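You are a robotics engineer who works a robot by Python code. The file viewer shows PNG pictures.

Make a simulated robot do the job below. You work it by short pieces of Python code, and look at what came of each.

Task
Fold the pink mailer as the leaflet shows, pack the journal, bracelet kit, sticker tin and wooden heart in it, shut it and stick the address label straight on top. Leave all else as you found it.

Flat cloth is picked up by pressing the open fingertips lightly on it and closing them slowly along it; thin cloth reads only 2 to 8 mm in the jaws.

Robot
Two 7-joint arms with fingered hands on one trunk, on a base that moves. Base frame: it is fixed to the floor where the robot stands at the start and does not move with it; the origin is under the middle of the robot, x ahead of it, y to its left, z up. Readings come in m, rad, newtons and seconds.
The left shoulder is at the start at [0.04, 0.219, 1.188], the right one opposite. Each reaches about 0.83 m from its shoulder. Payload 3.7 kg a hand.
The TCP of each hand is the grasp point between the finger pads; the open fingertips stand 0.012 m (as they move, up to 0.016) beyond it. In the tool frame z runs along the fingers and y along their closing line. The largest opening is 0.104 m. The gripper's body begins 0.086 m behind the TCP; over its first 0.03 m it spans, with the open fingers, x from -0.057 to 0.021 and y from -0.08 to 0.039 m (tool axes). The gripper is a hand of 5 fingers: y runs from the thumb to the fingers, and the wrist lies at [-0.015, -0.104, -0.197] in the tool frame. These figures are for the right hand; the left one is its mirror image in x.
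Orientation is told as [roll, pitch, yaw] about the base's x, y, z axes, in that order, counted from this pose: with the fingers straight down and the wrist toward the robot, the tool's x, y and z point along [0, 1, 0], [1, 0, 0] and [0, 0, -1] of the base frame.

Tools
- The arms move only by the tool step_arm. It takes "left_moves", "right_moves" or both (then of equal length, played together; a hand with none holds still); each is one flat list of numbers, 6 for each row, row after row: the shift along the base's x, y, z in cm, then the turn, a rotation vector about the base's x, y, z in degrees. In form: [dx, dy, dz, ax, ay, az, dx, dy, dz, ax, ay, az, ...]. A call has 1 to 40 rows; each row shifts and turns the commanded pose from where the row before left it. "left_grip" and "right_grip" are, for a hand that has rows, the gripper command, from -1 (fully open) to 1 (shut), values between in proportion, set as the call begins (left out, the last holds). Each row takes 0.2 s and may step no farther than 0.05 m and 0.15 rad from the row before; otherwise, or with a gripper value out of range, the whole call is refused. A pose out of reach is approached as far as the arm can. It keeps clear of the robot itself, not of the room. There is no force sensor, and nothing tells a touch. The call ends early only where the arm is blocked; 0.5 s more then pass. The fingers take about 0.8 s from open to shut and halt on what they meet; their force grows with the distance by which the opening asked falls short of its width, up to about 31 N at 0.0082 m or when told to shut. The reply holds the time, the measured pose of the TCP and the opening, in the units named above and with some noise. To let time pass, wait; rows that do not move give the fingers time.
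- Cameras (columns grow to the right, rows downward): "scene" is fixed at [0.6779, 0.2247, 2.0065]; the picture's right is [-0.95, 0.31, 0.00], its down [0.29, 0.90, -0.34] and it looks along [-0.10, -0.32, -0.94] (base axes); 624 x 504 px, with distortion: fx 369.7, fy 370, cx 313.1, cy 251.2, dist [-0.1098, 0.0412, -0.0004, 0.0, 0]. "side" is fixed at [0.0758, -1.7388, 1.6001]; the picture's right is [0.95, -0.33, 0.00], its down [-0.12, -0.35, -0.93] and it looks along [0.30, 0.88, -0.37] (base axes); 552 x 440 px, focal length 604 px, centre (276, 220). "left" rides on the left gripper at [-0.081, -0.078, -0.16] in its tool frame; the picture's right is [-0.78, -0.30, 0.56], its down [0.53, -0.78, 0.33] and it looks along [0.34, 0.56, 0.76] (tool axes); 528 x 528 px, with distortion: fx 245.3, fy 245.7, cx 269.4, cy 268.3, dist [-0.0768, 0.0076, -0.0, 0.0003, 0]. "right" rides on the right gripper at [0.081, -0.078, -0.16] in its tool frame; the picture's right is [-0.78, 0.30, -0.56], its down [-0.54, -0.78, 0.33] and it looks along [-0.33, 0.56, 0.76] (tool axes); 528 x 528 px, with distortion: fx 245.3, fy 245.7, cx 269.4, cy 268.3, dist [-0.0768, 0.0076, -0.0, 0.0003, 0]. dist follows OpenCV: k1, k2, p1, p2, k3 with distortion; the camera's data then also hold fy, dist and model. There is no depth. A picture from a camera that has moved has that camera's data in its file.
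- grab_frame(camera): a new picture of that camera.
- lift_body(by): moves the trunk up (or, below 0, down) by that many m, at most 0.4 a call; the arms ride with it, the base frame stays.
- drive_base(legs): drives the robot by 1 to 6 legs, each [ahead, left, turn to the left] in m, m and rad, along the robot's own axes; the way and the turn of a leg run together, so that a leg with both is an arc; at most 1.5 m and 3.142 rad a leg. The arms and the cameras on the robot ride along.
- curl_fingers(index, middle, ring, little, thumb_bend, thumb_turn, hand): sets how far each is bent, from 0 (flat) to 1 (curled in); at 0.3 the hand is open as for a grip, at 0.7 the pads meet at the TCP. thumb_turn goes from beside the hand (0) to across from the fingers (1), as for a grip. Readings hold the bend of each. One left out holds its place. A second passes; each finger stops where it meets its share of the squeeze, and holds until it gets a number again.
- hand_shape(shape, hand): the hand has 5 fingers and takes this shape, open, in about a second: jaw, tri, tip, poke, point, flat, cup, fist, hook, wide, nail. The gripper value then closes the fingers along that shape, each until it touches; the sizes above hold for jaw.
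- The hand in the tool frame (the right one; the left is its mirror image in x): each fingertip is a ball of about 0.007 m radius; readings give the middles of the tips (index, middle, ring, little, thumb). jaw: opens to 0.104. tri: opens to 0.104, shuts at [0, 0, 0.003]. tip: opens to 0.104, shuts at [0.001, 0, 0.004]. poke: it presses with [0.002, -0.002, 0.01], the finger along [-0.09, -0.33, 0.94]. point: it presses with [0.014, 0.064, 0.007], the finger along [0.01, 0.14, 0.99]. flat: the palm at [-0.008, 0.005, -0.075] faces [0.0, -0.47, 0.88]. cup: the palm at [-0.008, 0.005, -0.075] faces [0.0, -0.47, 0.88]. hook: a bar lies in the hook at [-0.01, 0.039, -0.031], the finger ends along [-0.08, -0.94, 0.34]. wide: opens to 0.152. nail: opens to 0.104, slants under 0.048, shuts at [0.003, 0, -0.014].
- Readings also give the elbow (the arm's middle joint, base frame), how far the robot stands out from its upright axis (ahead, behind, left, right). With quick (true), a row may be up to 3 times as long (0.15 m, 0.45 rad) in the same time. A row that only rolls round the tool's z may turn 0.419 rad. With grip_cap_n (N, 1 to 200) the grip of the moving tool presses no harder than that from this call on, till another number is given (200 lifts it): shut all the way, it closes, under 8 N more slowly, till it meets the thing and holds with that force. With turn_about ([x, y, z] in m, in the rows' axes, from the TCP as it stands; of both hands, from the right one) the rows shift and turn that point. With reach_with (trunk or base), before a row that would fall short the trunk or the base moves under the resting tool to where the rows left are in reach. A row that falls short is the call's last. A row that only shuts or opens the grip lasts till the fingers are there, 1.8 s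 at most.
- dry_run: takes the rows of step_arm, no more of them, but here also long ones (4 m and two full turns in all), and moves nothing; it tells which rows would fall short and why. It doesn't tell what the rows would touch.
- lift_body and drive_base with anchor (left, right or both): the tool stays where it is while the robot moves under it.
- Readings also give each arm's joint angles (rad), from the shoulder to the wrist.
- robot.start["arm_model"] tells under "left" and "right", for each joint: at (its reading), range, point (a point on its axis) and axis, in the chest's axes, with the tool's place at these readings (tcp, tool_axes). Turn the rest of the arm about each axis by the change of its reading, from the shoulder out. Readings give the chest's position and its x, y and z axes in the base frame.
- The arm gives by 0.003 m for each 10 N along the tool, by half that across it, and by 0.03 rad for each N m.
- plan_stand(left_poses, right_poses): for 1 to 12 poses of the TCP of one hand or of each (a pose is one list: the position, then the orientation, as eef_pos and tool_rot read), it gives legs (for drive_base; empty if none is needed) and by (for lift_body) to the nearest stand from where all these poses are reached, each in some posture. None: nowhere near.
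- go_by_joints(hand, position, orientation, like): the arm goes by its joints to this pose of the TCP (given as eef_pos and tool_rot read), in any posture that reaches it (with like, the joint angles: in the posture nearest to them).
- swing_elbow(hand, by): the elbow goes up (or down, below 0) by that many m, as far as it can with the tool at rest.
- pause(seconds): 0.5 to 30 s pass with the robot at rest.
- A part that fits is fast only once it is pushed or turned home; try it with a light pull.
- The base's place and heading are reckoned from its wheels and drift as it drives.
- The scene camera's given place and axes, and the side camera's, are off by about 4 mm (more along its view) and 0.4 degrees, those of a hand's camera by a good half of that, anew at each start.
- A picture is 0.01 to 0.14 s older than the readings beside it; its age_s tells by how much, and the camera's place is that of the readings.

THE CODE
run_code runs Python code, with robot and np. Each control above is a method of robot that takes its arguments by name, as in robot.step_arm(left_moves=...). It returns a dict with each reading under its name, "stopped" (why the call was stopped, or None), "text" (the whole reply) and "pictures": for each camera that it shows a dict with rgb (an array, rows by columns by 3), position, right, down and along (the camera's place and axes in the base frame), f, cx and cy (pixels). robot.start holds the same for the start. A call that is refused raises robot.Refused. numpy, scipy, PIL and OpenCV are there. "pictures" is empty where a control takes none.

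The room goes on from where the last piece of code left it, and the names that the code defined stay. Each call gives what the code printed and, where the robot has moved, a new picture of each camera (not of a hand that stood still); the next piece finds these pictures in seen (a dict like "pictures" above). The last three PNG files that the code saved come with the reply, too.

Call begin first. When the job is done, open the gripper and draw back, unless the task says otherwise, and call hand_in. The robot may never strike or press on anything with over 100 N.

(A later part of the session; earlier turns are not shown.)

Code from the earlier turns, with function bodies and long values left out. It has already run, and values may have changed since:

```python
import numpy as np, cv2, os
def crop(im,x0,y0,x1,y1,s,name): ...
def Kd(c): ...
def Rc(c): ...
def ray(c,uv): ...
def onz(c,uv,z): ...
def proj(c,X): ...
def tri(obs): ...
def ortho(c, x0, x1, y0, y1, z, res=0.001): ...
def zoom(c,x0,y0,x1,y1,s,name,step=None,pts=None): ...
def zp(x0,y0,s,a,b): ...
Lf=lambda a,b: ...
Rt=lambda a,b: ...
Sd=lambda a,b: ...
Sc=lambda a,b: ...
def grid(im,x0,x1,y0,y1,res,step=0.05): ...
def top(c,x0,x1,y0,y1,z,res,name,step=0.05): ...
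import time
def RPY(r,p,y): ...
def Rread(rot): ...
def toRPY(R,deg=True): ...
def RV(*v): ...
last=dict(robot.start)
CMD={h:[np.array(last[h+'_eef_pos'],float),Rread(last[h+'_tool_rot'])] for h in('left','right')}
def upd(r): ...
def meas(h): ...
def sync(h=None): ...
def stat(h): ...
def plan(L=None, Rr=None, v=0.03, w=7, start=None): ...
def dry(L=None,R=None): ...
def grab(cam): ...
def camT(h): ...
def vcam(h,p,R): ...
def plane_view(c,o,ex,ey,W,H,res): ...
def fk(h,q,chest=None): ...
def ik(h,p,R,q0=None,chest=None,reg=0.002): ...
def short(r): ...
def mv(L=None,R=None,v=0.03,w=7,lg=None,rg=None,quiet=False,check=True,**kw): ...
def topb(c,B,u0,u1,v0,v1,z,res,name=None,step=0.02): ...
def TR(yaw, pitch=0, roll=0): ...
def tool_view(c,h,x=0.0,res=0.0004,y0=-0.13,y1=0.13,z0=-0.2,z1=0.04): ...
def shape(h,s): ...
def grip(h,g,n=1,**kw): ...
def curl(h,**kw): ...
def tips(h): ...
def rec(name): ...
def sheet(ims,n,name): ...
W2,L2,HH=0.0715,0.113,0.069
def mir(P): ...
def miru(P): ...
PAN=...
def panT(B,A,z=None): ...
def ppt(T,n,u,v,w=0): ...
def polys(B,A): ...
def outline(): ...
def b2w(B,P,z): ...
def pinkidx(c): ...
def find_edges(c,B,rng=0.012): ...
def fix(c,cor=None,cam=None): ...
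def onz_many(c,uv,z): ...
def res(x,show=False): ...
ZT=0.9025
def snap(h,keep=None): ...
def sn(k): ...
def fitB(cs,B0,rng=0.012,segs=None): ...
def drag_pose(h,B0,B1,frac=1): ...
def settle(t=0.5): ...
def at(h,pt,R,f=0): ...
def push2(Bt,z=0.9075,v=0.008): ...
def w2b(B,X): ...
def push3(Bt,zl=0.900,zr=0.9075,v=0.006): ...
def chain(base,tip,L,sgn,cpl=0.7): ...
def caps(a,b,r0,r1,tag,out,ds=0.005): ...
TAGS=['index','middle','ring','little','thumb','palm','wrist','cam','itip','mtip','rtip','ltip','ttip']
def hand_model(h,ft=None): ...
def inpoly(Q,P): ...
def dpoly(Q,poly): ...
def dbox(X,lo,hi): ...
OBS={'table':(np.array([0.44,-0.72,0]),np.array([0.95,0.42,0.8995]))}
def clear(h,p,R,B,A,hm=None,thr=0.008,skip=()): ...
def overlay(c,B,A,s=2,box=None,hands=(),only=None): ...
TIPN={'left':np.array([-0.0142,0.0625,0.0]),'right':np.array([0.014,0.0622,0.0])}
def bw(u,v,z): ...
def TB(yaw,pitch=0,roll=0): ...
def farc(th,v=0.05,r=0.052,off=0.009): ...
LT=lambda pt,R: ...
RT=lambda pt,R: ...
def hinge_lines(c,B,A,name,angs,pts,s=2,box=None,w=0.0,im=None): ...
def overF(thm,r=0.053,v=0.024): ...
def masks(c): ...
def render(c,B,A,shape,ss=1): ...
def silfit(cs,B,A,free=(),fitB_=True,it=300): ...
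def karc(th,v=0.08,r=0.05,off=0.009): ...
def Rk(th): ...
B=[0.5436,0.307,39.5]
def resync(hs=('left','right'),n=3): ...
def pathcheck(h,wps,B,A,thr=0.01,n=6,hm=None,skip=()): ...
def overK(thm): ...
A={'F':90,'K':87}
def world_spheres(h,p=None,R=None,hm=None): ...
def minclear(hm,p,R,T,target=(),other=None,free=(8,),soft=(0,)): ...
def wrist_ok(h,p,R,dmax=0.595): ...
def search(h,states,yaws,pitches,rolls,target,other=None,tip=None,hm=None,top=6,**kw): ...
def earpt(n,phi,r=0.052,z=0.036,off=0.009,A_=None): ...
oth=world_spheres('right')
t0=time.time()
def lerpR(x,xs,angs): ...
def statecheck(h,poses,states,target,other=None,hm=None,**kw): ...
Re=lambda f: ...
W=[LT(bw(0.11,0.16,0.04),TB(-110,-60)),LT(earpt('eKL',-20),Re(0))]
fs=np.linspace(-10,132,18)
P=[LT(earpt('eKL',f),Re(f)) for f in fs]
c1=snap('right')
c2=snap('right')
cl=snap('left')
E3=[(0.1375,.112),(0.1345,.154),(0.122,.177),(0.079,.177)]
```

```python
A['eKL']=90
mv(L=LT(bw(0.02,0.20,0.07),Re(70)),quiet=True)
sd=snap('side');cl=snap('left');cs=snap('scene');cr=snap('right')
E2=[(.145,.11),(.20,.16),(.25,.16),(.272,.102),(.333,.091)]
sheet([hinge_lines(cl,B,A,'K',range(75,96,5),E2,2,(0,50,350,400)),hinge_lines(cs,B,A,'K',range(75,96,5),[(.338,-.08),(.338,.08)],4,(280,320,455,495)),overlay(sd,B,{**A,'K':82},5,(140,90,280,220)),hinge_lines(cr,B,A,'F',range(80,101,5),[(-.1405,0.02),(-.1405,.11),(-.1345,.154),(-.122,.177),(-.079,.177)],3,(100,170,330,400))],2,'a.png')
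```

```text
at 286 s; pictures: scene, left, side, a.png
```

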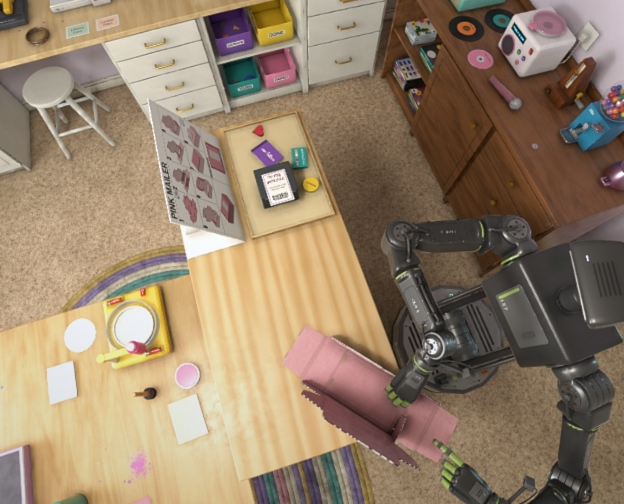

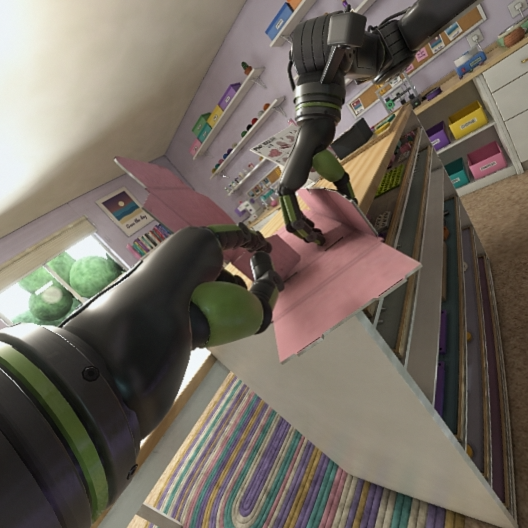

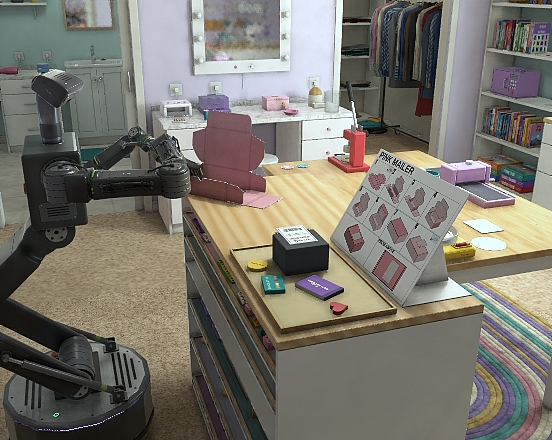

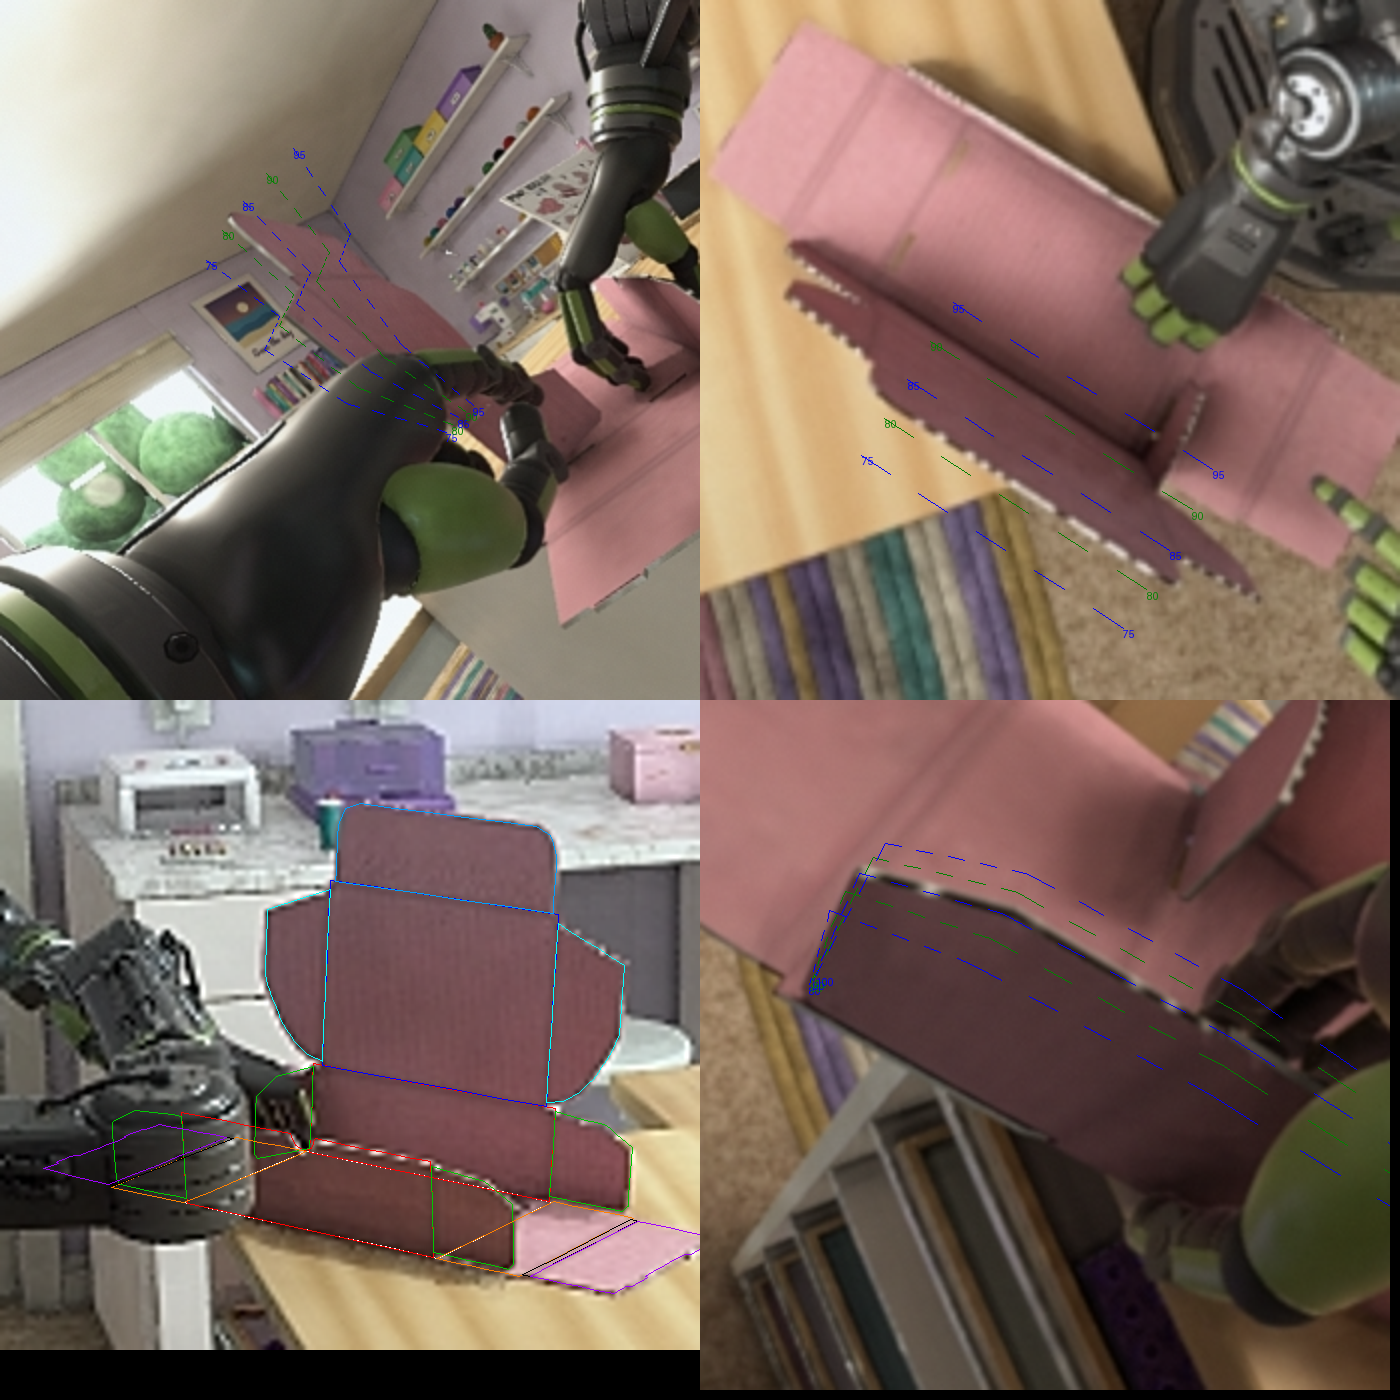

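```python
A={'F':90,'K':82,'eKL':90}
p,R=CMD['right'];mv(R=[(p+[0,0,0.015],R),(bw(-0.06,0.075,0.095),TB(0))],quiet=True,v=0.015)
Rh=TB(10)
mv(R=(bw(-0.008,-0.03,0.095),Rh),rg=-0.3,quiet=True)
cr=snap('right');fitB([cr],B,0.008,segs=[3,4,5]);fitB([snap('scene')],B,0.008,segs=[3,4,5])
pathcheck('right',[(bw(-0.008,-0.03,0.012),Rh)],B,A)
mv(R=(bw(-0.008,-0.03,0.022),Rh),quiet=True)
mv(R=(bw(-0.009,-0.03,0.007),Rh),v=0.005);print(w2b(B,tips('right')))
oth=world_spheres('right')
for phis in([-15,10,35],[35,60,90],[90,112,134]):
    print(phis);search('left',[(earpt('eFL',f,z=0.04),{**A,'eFL':max(f,0)}) for f in phis],range(-135,-29,15),[-40,-25,-10,5,20],[-30,-15,0,15,30],['eFL'],oth)
```

```text
B [ 0.5416  0.3089 39.6509] n 22 rms 0.84
B [ 0.5433  0.306  39.743 ] n 34 rms 0.44
right near: {(0, 'F', 'thumb'): 9.7, (0, 'base', 'index'): 5.6, (0, 'base', 'middle'): 4.7, (0, 'base', 'ring'): 8.0, (0, 'base', 'thumb'): 8.5, (0, 'base', 'itip'): 1.3, (0, 'base', 'mtip'): 0.9, (0, 'base', 'rtip'): 3.4, (0, 'base', 'ttip'): 1.9, (0, 'table', 'index'): 8.6, (0, 'table', 'middle'): 7.7, (0, 'table', 'itip'): 4.3, (0, 'table', 'mtip'): 3.9, (0, 'table', 'rtip'): 6.4, (0, 'table', 'ttip'): 4.9}
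right pos [0.5567 0.28   0.9144] rpy [ 0.1 -0.4 49.5] err mm [1.  1.9 4.9] deg [ 0.3 -0.2  0. ] w 0.0671 elb [0.3469, -0.0551, 1.0538]
[[ 0.0317 -0.0162  0.0085]
 [ 0.0343 -0.0327  0.0091]
 [ 0.0385 -0.0498  0.0106]
 [ 0.0414 -0.0632  0.0243]
 [-0.0485 -0.0372  0.0084]]
[-15, 10, 35]
(np.float64(10.5), -135, 20, 30, 'eFL:index')
(np.float64(10.2), -120, 20, 30, 'eFL:index')
(np.float64(9.9), -135, 5, 30, 'eFL:index')
(np.float64(9.2), -135, -10, 30, 'eFL:index')
(np.float64(9.2), -135, 20, 15, 'eFL:index')
(np.float64(9.0), -120, 5, 15, 'eFL:index')
[35, 60, 90]
(np.float64(10.6), -120, -40, 30, 'eFL:index')
(np.float64(10.6), -120, -25, 30, 'eFL:index')
(np.float64(10.5), -120, -10, 30, 'eFL:index')
(np.float64(10.3), -105, -40, 15, 'eFL:index')
(np.float64(10.1), -135, -10, 30, 'eFL:index')
(np.float64(10.0), -90, -40, 0, 'eFL:index')
[90, 112, 134]
(np.float64(12.1), -75, -40, -15, 'eFL:index')
(np.float64(12.0), -60, -25, -30, 'eFL:index')
(np.float64(11.9), -90, -40, -15, 'eFL:index')
(np.float64(11.7), -90, -40, 0, 'eFL:index')
(np.float64(11.5), -120, -40, 30, 'eFL:index')
(np.float64(11.5), -105, -40, 15, 'eFL:index')
at 292 s; pictures: scene, right, side
```

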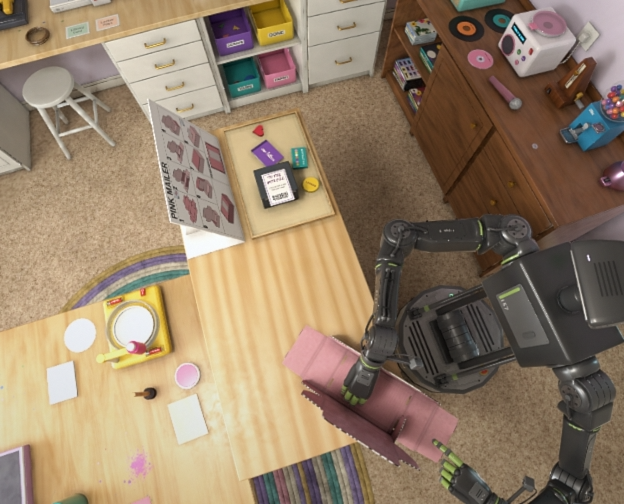

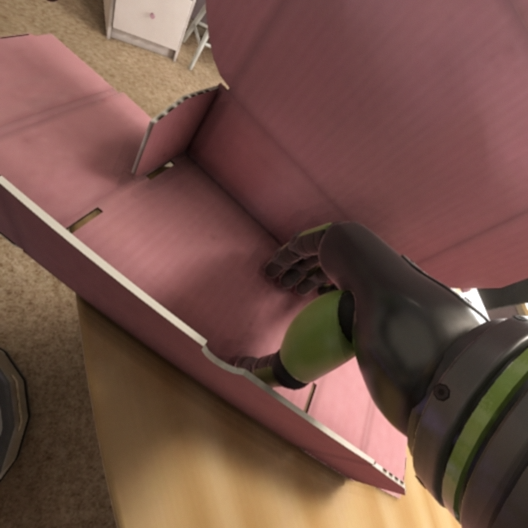

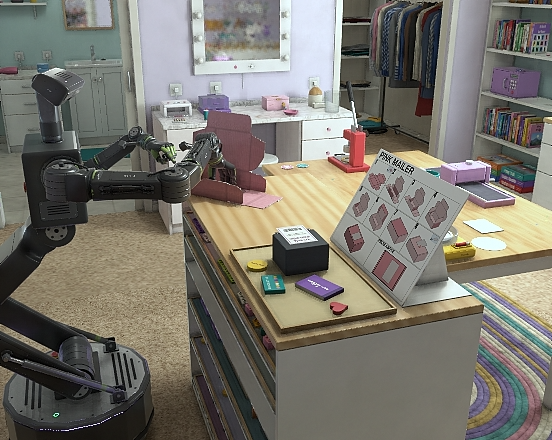

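```python
B=[0.5433,0.3072,39.6]
Re=lambda f:lerpR(f,[0,50,130],[(-120,0,20),(-105,-25,12),(-88,-35,0)])
W=[LT(bw(-0.03,0.21,0.11),TB(-110,-20,10)),LT(earpt('eFL',-25,z=0.10),Re(0)),LT(earpt('eFL',-22,z=0.04),Re(0))]
pathcheck('left',W,B,A)
fs=np.linspace(-10,128,18);P=[LT(earpt('eFL',f,z=0.038),Re(f)) for f in fs]
statecheck('left',P,[{**A,'eFL':max(f,0)} for f in fs],['eFL'],oth)
dry(L=W+P[::3])
mv(L=W);mv(L=P,v=0.01);print(w2b(B,tips('left')[0]),last['left_fingertips'][0])
c1=snap('right')
mv(L=[LT(earpt('eFL',f,z=0.038),Re(f)) for f in(110,90,70)]+[LT(bw(0.0,0.21,0.09),TB(-95,-25))],v=0.015,quiet=True)
c2=snap('right');cl=snap('left');cs=snap('scene')
E3=[(-0.1375,.112),(-0.1345,.154),(-0.122,.177),(-0.079,.177)]
sheet([hinge_lines(c1,B,A,'eFL',range(110,141,10),E3,2.5,(0,50,280,330)),hinge_lines(c2,B,A,'eFL',range(70,101,10),E3,2.5,(0,50,280,330)),overlay(cl,B,{**A,'eFL':87},1.3),overlay(cs,B,{**A,'eFL':87},4,(280,320,455,495))],2,'a.png')
```

```text
left near: {}
[(15, 'eFL:ttip'), (11, 'eFL:index'), (9, 'eFL:index'), (9, 'eFL:index'), (9, 'eFL:index'), (9, 'eFL:index'), (10, 'eFL:index'), (10, 'eFL:index'), (10, 'eFL:index'), (11, 'eFL:index'), (11, 'eFL:index'), (11, 'eFL:index'), (11, 'eFL:index'), (12, 'eFL:index'), (12, 'eFL:index'), (12, 'eFL:index'), (12, 'eFL:index'), (12, 'eFL:index')]
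every row is in reach
left fingertips at the last pose, as now bent (base frame): [[0.466, 0.371, 0.941], [0.427, 0.455, 0.952], [0.435, 0.468, 0.955], [0.443, 0.478, 0.959], [0.437, 0.4, 0.945]]
left pos [0.3719 0.4256 0.9456] rpy [ 20.1   0.1 -80. ] err mm [ 1.1 -1.4 -0.6] deg [ 0.1 -0.   0.4] w 0.096 elb [0.1928, 0.7368, 0.9695]
left pos [0.4455 0.4042 0.9046] rpy [  0.  -34.7 -48.9] err mm [-1.2 -0.7  0.9] deg [-0.1  0.2 -0.2] w 0.096 elb [0.1174, 0.7389, 0.9067]
[[-0.0256  0.0854  0.0389]] [-0.0134, 0.0631, -0.001]
at 303 s; pictures: scene, right, left, side, a.png
```

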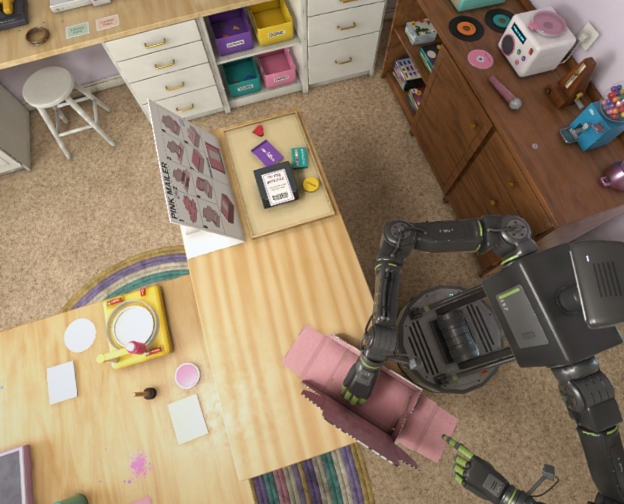

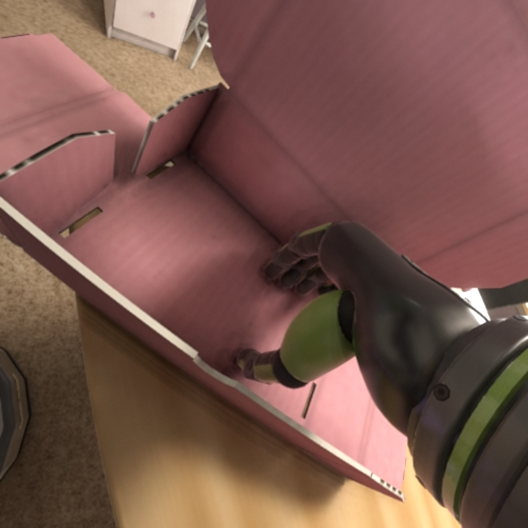

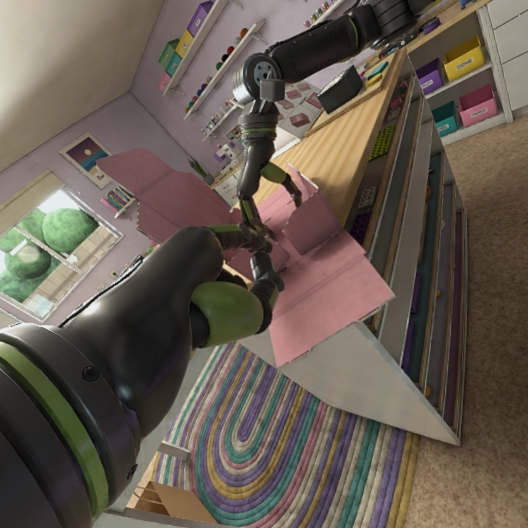

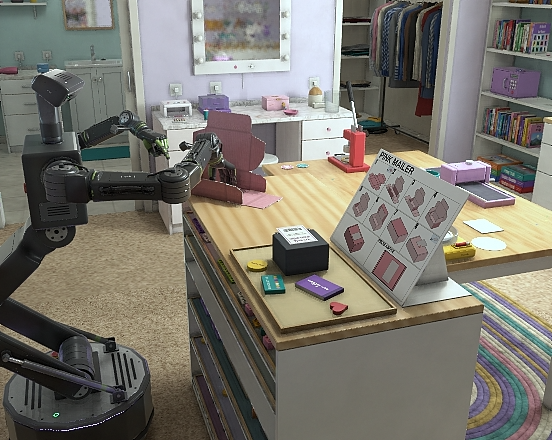

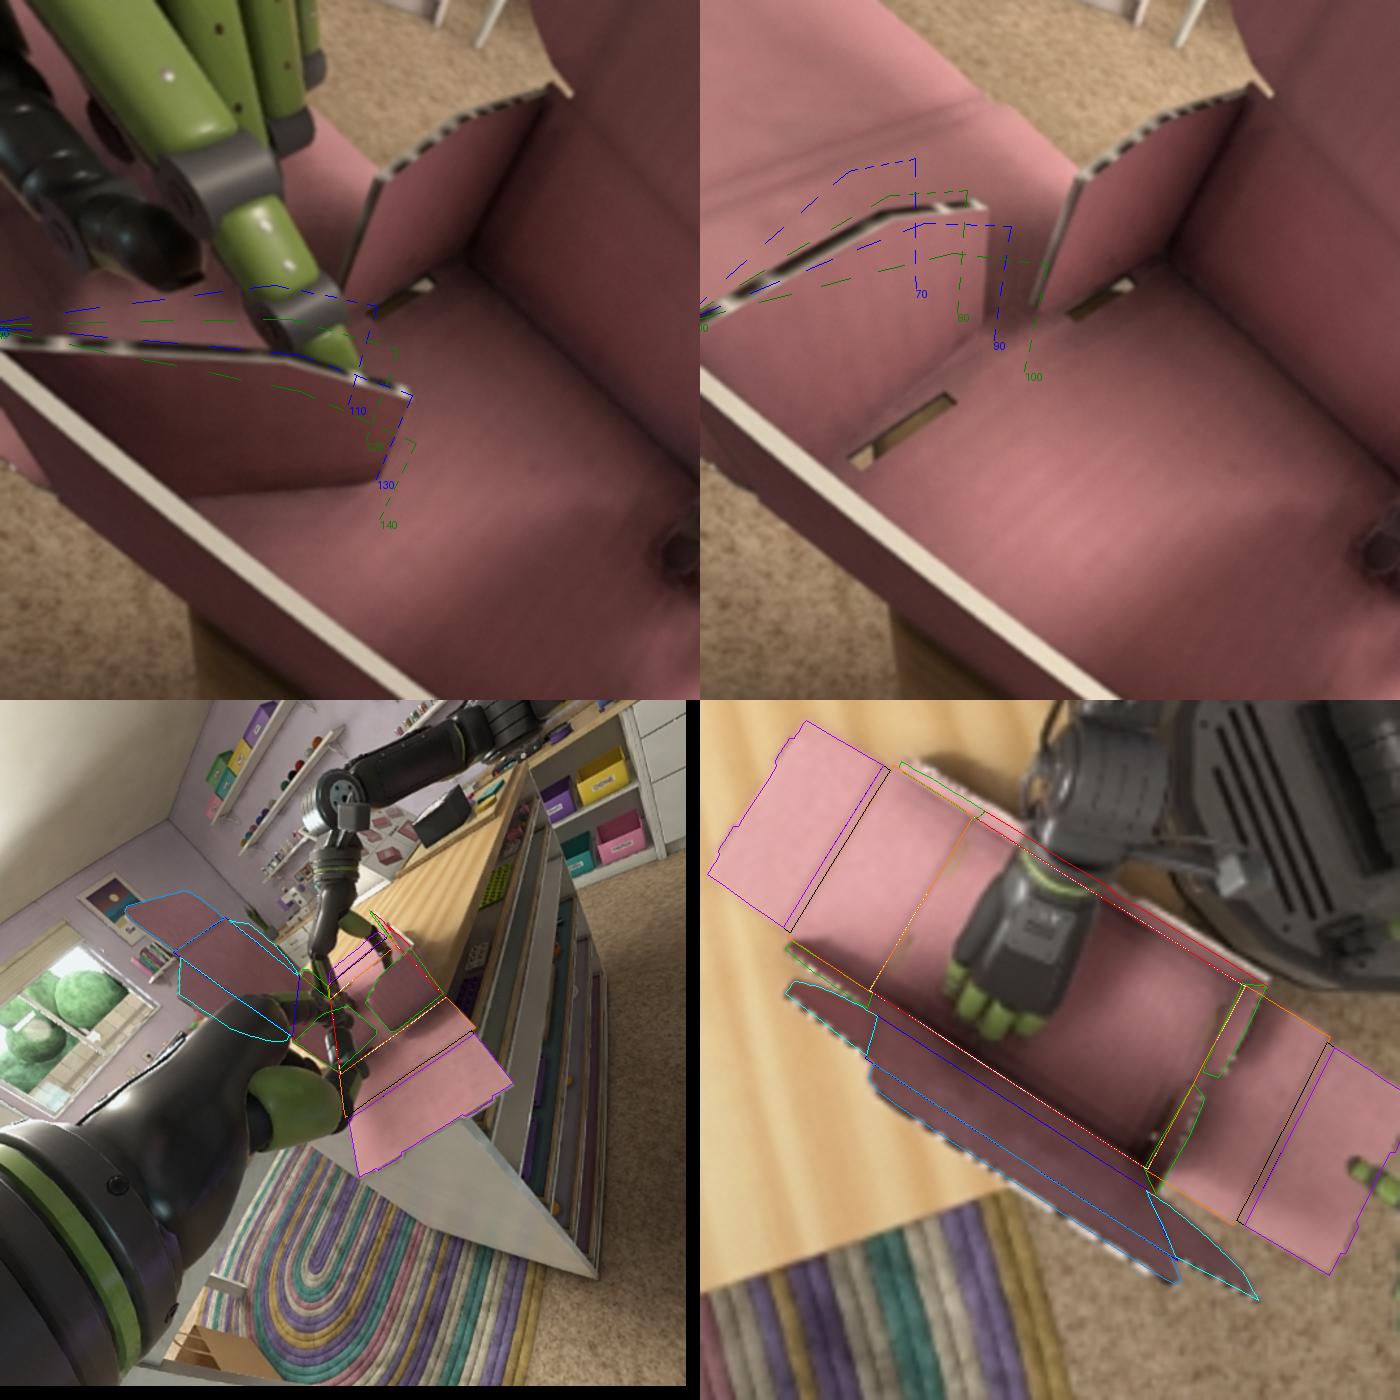

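```python
A={'F':86,'K':82,'eKL':90,'eFL':86}
p,R=CMD['right'];mv(R=[(p+[0,0,0.015],R),(bw(-0.02,-0.03,0.10),R),(bw(-0.10,-0.20,0.13),TB(20))],quiet=True)
mv(L=(bw(-0.03,0.20,0.13),TB(-70)),quiet=True)
shape('right','point');shape('left','jaw');grip('left',-0.3);settle()
resync()
RhL=TB(-35)
W=[(bw(-0.015,0.05,0.11),RhL),(bw(-0.008,0.035,0.09),RhL),(bw(-0.008,0.035,0.022),RhL)]
pathcheck('left',W,B,A)
mv(L=W[:2]);cl=snap('left');overlay(cl,B,A,2).save('a.png')
```

```text
left near: {}
DRY ['left hand would fall short: row 6, 7 (row 6: joint 1, 2 at its end (1 is at the shoulder); short by 0.012 m and 0.052 rad; another posture of the arm reaches the last pose; with reach_with the robot looks for a place from which the rows are in reach)']
Traceback (most recent call last):
  File "code51", line 10, in <module>
    mv(L=W[:2]);cl=snap('left');overlay(cl,B,A,2).save('a.png')
    ~~^^^^^^^^^
  File "code8", line 36, in mv
    raise RuntimeError('would fall short')
RuntimeError: would fall short
at 314 s; pictures: scene, right, left, side
```

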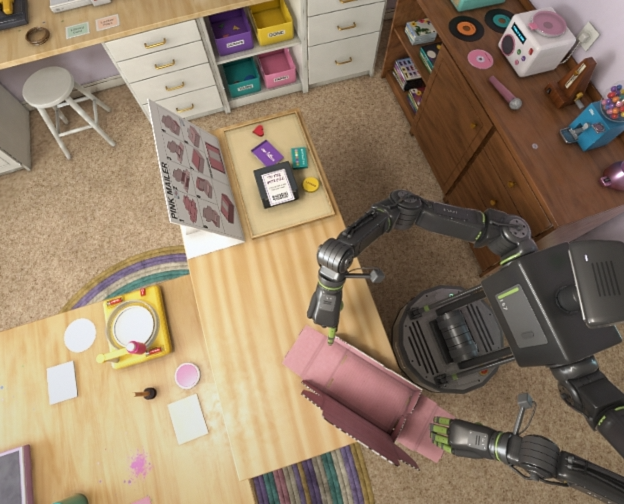

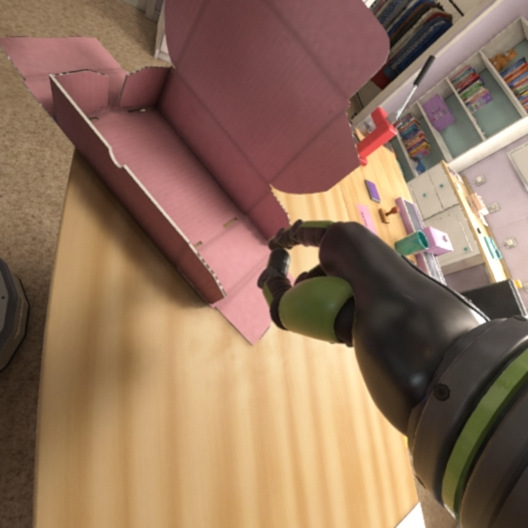

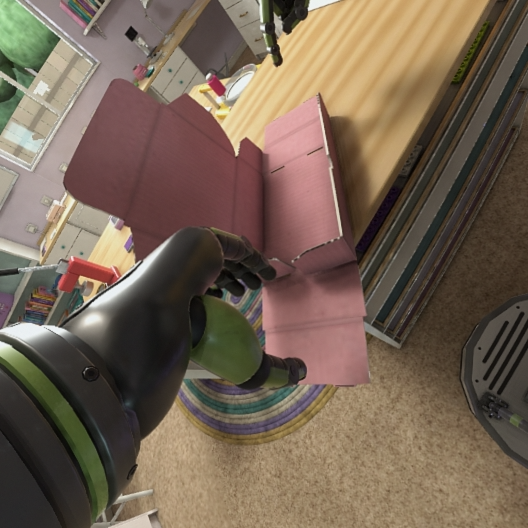

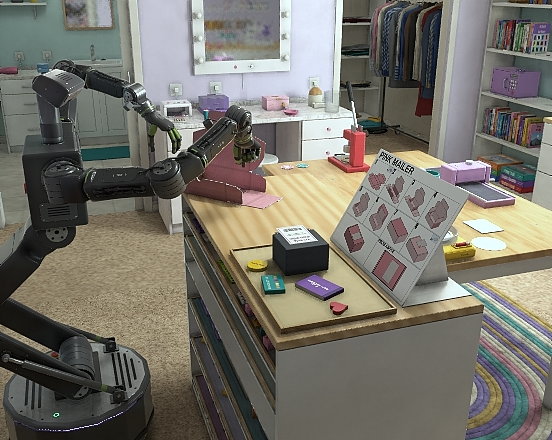

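```python
print(last['left_joint angles'],last['left_elbow'])
r=upd(robot.lift_body(by=0.12,anchor='both'));print(r['stopped'],last['left_joint angles'],last['left_elbow'],last['chest position'])
r=upd(robot.swing_elbow(hand='left',by=-0.15));print(r['stopped'],last['left_joint angles'],last['left_elbow'])
stat('left');stat('right');resync()
dry(L=W)
```

```text
[-0.133, 2.346, 0.471, 2.166, 2.159, -0.728, 0.323] [0.0854, 0.6891, 1.2817]
None [-0.3, 2.541, 0.192, 2.337, 1.581, -0.234, 0.805] [0.1375, 0.6491, 1.4237] [0.002, 0.2538, 1.1766]
None [-0.785, 2.012, 0.908, 2.339, 1.424, -0.885, 0.73] [0.1517, 0.7517, 1.2747]
left pos [0.392  0.4408 1.0337] rpy [ -0.1   0.3 -30.3] err mm [ 0.2 -0.5  0.5] deg [-0. -0.  0.] w 0.0706 elb [0.1517, 0.7517, 1.2747]
right pos [0.5942 0.0893 1.0324] rpy [ 0.1 -0.1 59.6] err mm [0.6 0.2 0.6] deg [-0. -0.  0.] w 0.0961 elb [0.3042, -0.1437, 1.1596]
left hand would fall short: row 1, 2, 3 (row 1: joint 1, 2 at its end (1 is at the shoulder); short by 0.016 m and 0.07 rad; another posture of the arm reaches the last pose; with reach_with the robot looks for a place from which the rows are in reach)
left fingertips at the last pose, as now bent (base frame): [[0.555, 0.326, 0.921], [0.555, 0.343, 0.921], [0.553, 0.359, 0.925], [0.553, 0.374, 0.937], [0.473, 0.326, 0.92]]
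at 320 s; pictures: scene, side
```

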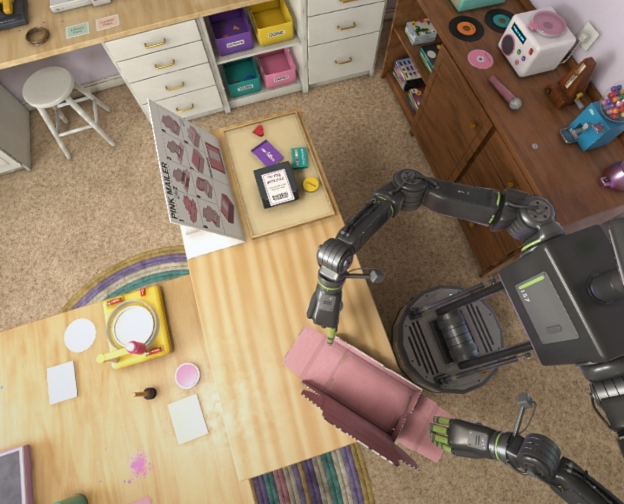

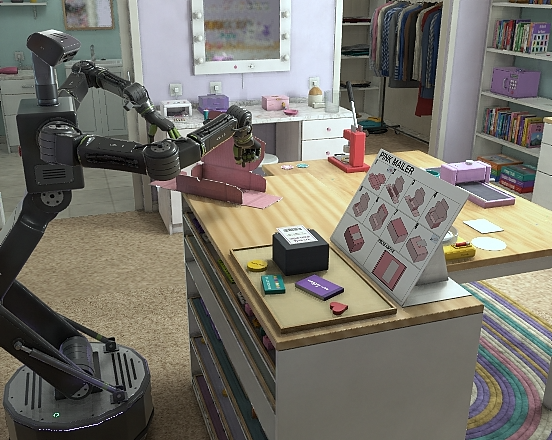

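```python
mv(L=([0.40,0.70,1.10],TR(-35)));print(last['left_joint angles'])
def gbj(h,p,R,like):
    r=upd(robot.go_by_joints(hand=h,position=[float(x) for x in p],orientation=[float(x) for x in toRPY(R,False)],like=like))
    print(r['stopped'],last[h+'_joint angles']);CMD[h]=[np.array(p,float),R];stat(h)
gbj('left',[0.45,0.72,1.12],TR(-30),[1.3,1.2,-1.0,1.6,1.7,-1.4,-0.3])
resync()
W=[(bw(-0.03,0.20,0.14),TB(-60))]+W[-3:]
pathcheck('left',W,B,A);dry(L=W)
```

```text
left pos [0.4    0.7014 1.1002] rpy [  0.1   0.  -35.2] err mm [0.  1.4 0.2] deg [ 0.  -0.  -0.2] w 0.0706 elb [0.0533, 0.7893, 1.1772]
[-0.478, 1.548, 0.899, 1.719, 1.894, -1.403, -0.436]
None [1.232, 1.391, -0.705, 1.511, 1.738, -1.504, -0.393]
left pos [0.4506 0.7216 1.1196] rpy [ -0.2  -0.2 -30.1] err mm [ 0.6  1.6 -0.4] deg [-0.2 -0.1 -0.1] w 0.0706 elb [0.1101, 0.7851, 1.1727]
left near: {}
every row is in reach
left fingertips at the last pose, as now bent (base frame): [[0.555, 0.325, 0.92], [0.554, 0.342, 0.92], [0.553, 0.358, 0.924], [0.553, 0.373, 0.937], [0.473, 0.324, 0.921]]
at 328 s; pictures: scene, left, side
```

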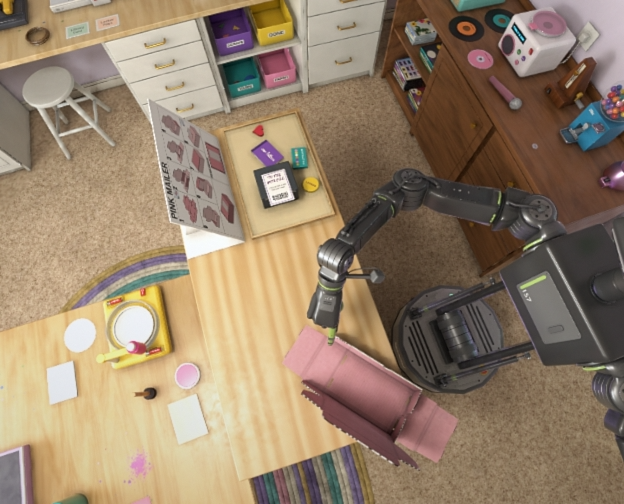

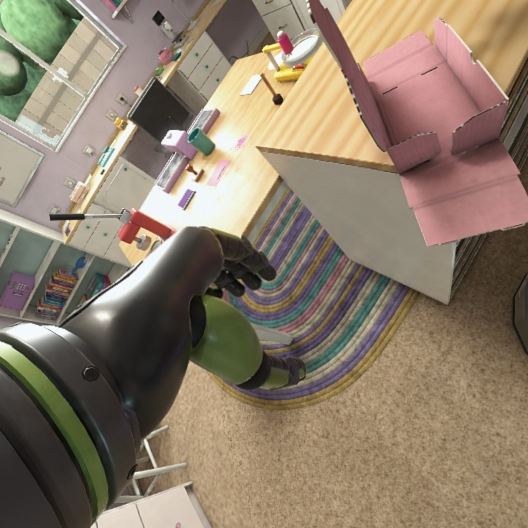

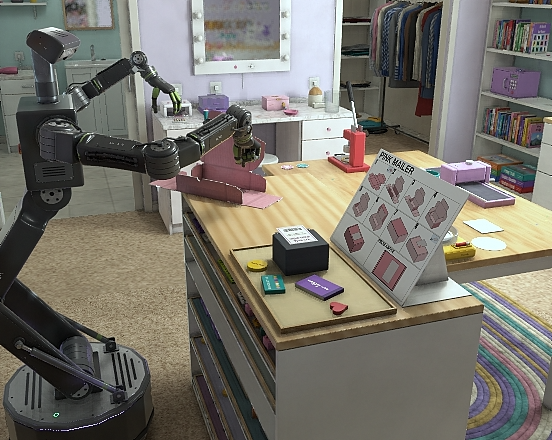

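```python
mv(L=W[:3],quiet=True);cl=snap('left');fitB([cl],B,0.008,segs=[3,4,5])
mv(L=W[3],quiet=True);mv(L=(bw(-0.009,0.035,0.007),RhL),v=0.005);print(w2b(B,tips('left')))
oth=world_spheres('left');print(last['right_fingertips'][0])
for n,z in(('eKR',0.036),('eFR',0.038)):
  for phis in([-15,10,35],[35,60,90],[90,112,132]):
    print(n,phis);search('right',[(earpt(n,f,z=z,r=0.055),{**A,n:max(f,0)}) for f in phis],range(-30,91,15),[-30,-15,0,15,30],[-30,-15,0,15,30],[n],oth,top=5)
```

```text
B [ 0.5445  0.3069 39.6937] n 31 rms 0.39
left pos [0.5145 0.3259 0.9142] rpy [ 0.3 -0.3  4.4] err mm [ 0.4 -2.5  4.7] deg [ 0.3 -0.3 -0.2] w 0.066 elb [0.3073, 0.6056, 1.0612]
[[ 0.0165  0.0064  0.0081]
 [ 0.0277  0.0193  0.0078]
 [ 0.039   0.0309  0.0122]
 [ 0.0475  0.0431  0.0239]
 [-0.0427  0.0563  0.008 ]]
[0.014, 0.0631, 0.0]
eKR [-15, 10, 35]
(np.float64(0.7), 0, -30, 15, 'eKR:index')
(np.float64(0.6), 15, -30, 0, 'eKR:index')
(np.float64(0.5), 0, -15, 0, 'eKR:index')
(np.float64(0.4), 0, -15, -15, 'eKR:index')
(np.float64(0.2), -15, 0, 30, 'eKR:index')
eKR [35, 60, 90]
(np.float64(8.2), -15, 15, 30, 'eKR:index')
(np.float64(7.0), -15, 15, 15, 'eKR:index')
(np.float64(5.7), 0, 15, 0, 'eKR:index')
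(np.float64(5.3), -30, 15, 15, 'eKR:index')
(np.float64(5.3), -30, 15, 30, 'eKR:index')
eKR [90, 112, 132]
(np.float64(10.9), -30, 30, 30, 'eKR:index')
(np.float64(10.8), -15, 15, 30, 'eKR:index')
(np.float64(10.8), 0, 0, 30, 'eKR:index')
(np.float64(10.6), -30, 15, 30, 'eKR:index')
(np.float64(10.4), -15, 30, 30, 'eKR:index')
eFR [-15, 10, 35]
(np.float64(11.5), -30, -30, 30, 'eFR:index')
(np.float64(11.4), -15, -30, 30, 'eFR:index')
(np.float64(11.3), 60, -30, -30, 'eFR:index')
(np.float64(11.1), 0, -30, 15, 'eFR:index')
(np.float64(11.1), 45, -30, -30, 'eFR:index')
eFR [35, 60, 90]
(np.float64(11.3), 15, -30, 30, 'eFR:index')
(np.float64(10.8), 0, -30, 30, 'eFR:ttip')
(np.float64(10.8), 0, -15, 30, 'eFR:ttip')
(np.float64(10.6), 15, -15, 30, 'eFR:index')
(np.float64(10.5), 15, -30, 15, 'eFR:index')
eFR [90, 112, 132]
(np.float64(7.3), -30, 30, -15, 'eFR:ttip')
(np.float64(7.3), 75, -15, -30, 'eFR:ttip')
(np.float64(7.1), 75, 15, -15, 'eFR:index')
(np.float64(6.9), 30, 30, 0, 'eFR:ttip')
(np.float64(6.7), 0, 30, 15, 'eFR:ttip')
at 334 s; pictures: scene, left, side
```

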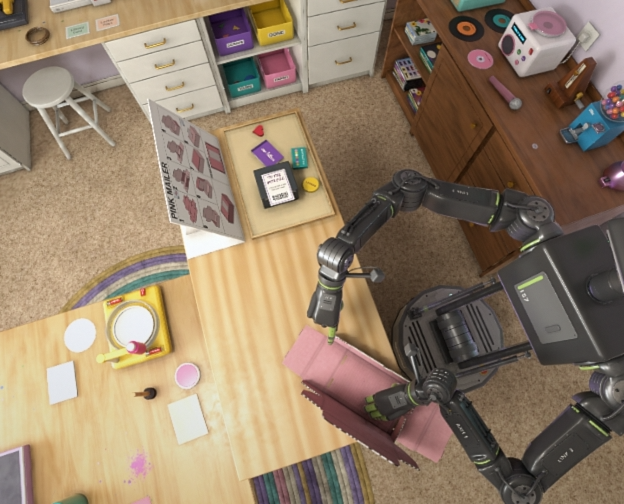

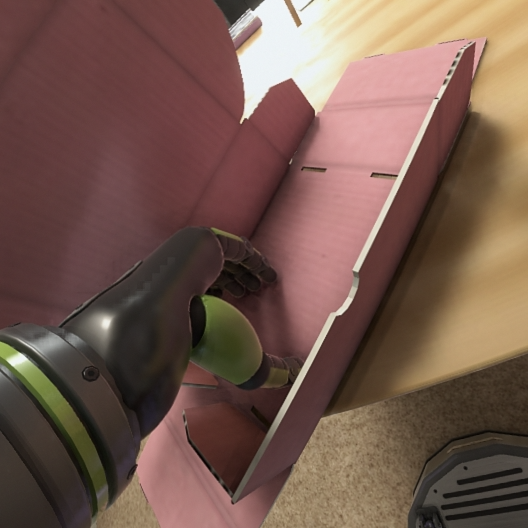

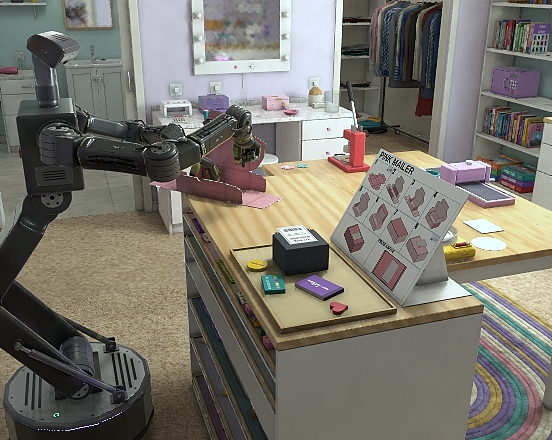

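```python
B=[0.5438,0.307,39.65]
p,R=CMD['left'];mv(L=[(p+[0,0,0.015],R),(p+[0,0,0.09],R)],R=[None,([0.48,-0.12,1.08],TR(45))],quiet=True)
Rg=TB(0);pg=bw(-W2-0.0025,0.0,0.036)
W=[(pg+[0,0,0.06],Rg),(pg,Rg)]
mv(L=W[0],lg=0.2,quiet=True);settle();pathcheck('left',W[1:],B,A)
mv(L=W[1],v=0.015)
grip('left',1,grip_cap_n=25);settle();print(last['left_fingertips'])
B1=[0.52,0.29,10]
mv(L=drag_pose('left',B,B1),v=0.008,w=3)
cs=snap('scene');Bm,_=silfit([cs],[0.52,0.29,17],A);overlay(cs,Bm,A,4,(280,300,480,500)).save('a.png')
```

```text
left near: {}
left pos [0.4874 0.2577 0.9371] rpy [ 0.4  0.1 39.5] err mm [ 0.6 -2.1 -1.4] deg [ 0.2  0.3 -0.2] w 0.0409 elb [0.3559, 0.494, 1.1771]
[[-0.0086, 0.0084, 0.0034], [0.0103, 0.0056, 0.0029], [0.0269, 0.0019, -0.001], [0.0426, 0.0047, -0.0114], [-0.0044, -0.005, 0.0028]]
left pos [0.4461 0.2742 0.9386] rpy [0.3 0.2 9.9] err mm [-1.  -3.   0.1] deg [ 0.3  0.2 -0.1] w 0.0 elb [0.3422, 0.5597, 1.1851]
sil [ 0.513   0.31   28.1451] {'F': 86, 'K': 82, 'eKL': 90, 'eFL': 86} 73
at 346 s; pictures: scene, right, left, side, a.png
```

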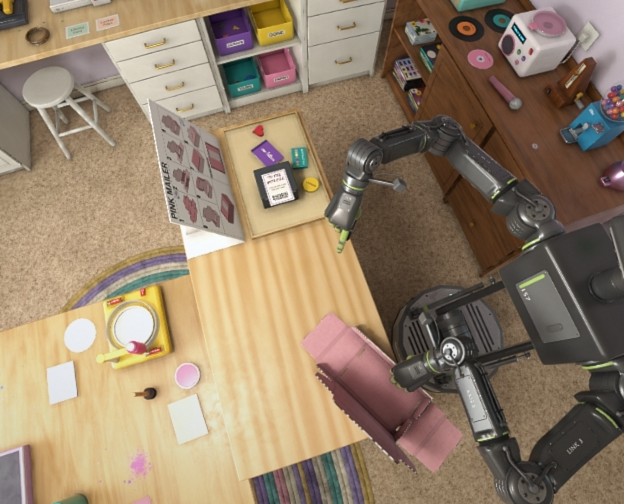

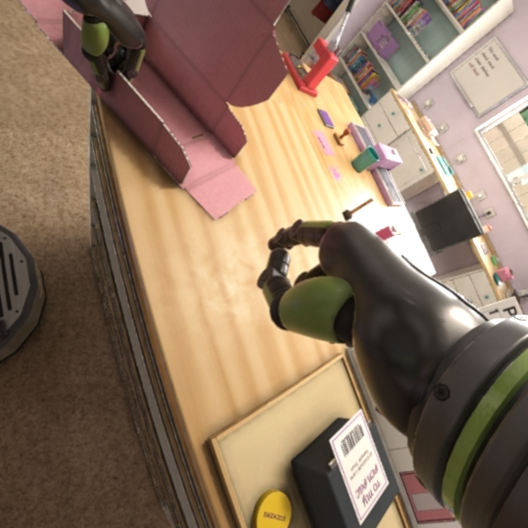

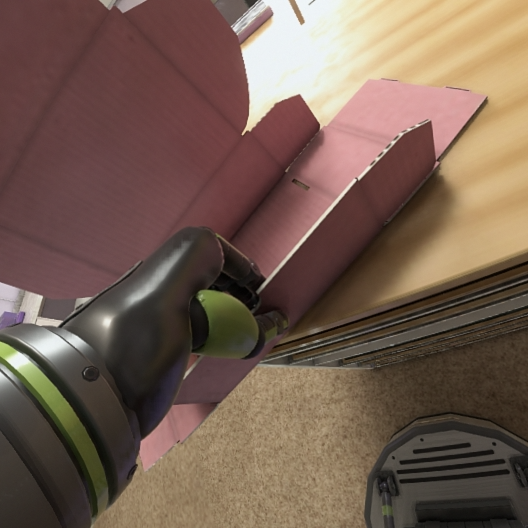

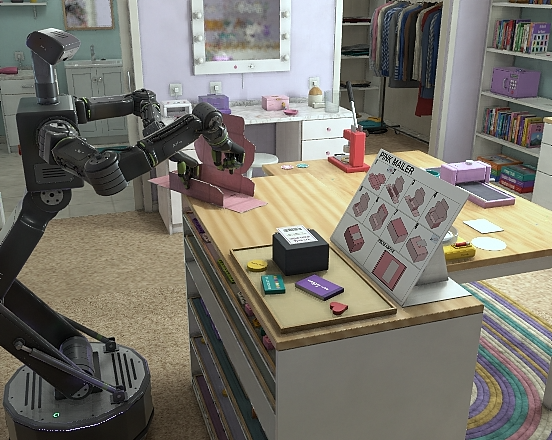

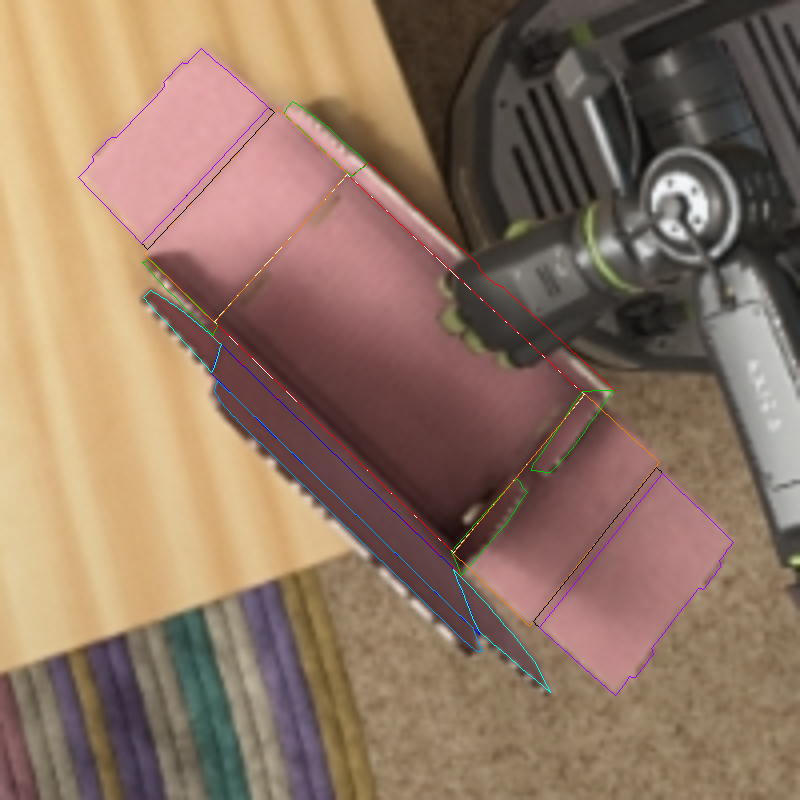

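```python
q=w2b(Bm,CMD['left'][0]);print(q)
B1=[0.503,0.295,-12]
pt=b2w(B1,q[:,:2],CMD['left'][0][2])[0]
mv(L=(pt,TR(-30)),v=0.008,w=3)
cs=snap('scene');Bm,_=silfit([cs],B1,A)
grip('left',0.0,grip_cap_n=200);settle()
p,R=CMD['left'];mv(L=(p+[0,0,0.07],R),quiet=True)
cs=snap('scene');cl=snap('left');cr=snap('right');sd=snap('side')
B,_=silfit([cs],Bm,A);B=fitB([cs,cl,cr],B,0.006,segs=[3,4,5])
sheet([overlay(cs,B,A,3.5,(280,300,480,500)),overlay(cl,B,A,1.3),overlay(cr,B,A,2.5,(0,0,280,280)),overlay(sd,B,A,5,(140,90,280,220))],2,'a.png')
```

```text
[[-0.0736  0.0022  0.036 ]]
left pos [0.4302 0.3114 0.9379] rpy [  0.3   0.3 -30.3] err mm [-1.3 -1.  -0.6] deg [ 0.4  0.2 -0.3] w 0.0 elb [0.295, 0.6593, 1.1933]
sil [  0.4995   0.2874 -17.2207] {'F': 86, 'K': 82, 'eKL': 90, 'eFL': 86} 86
sil [  0.4984   0.2869 -17.5901] {'F': 86, 'K': 82, 'eKL': 90, 'eFL': 86} 59
B [  0.5001   0.2896 -17.3418] n 46 rms 0.83
at 353 s; pictures: scene, left, side, a.png
```

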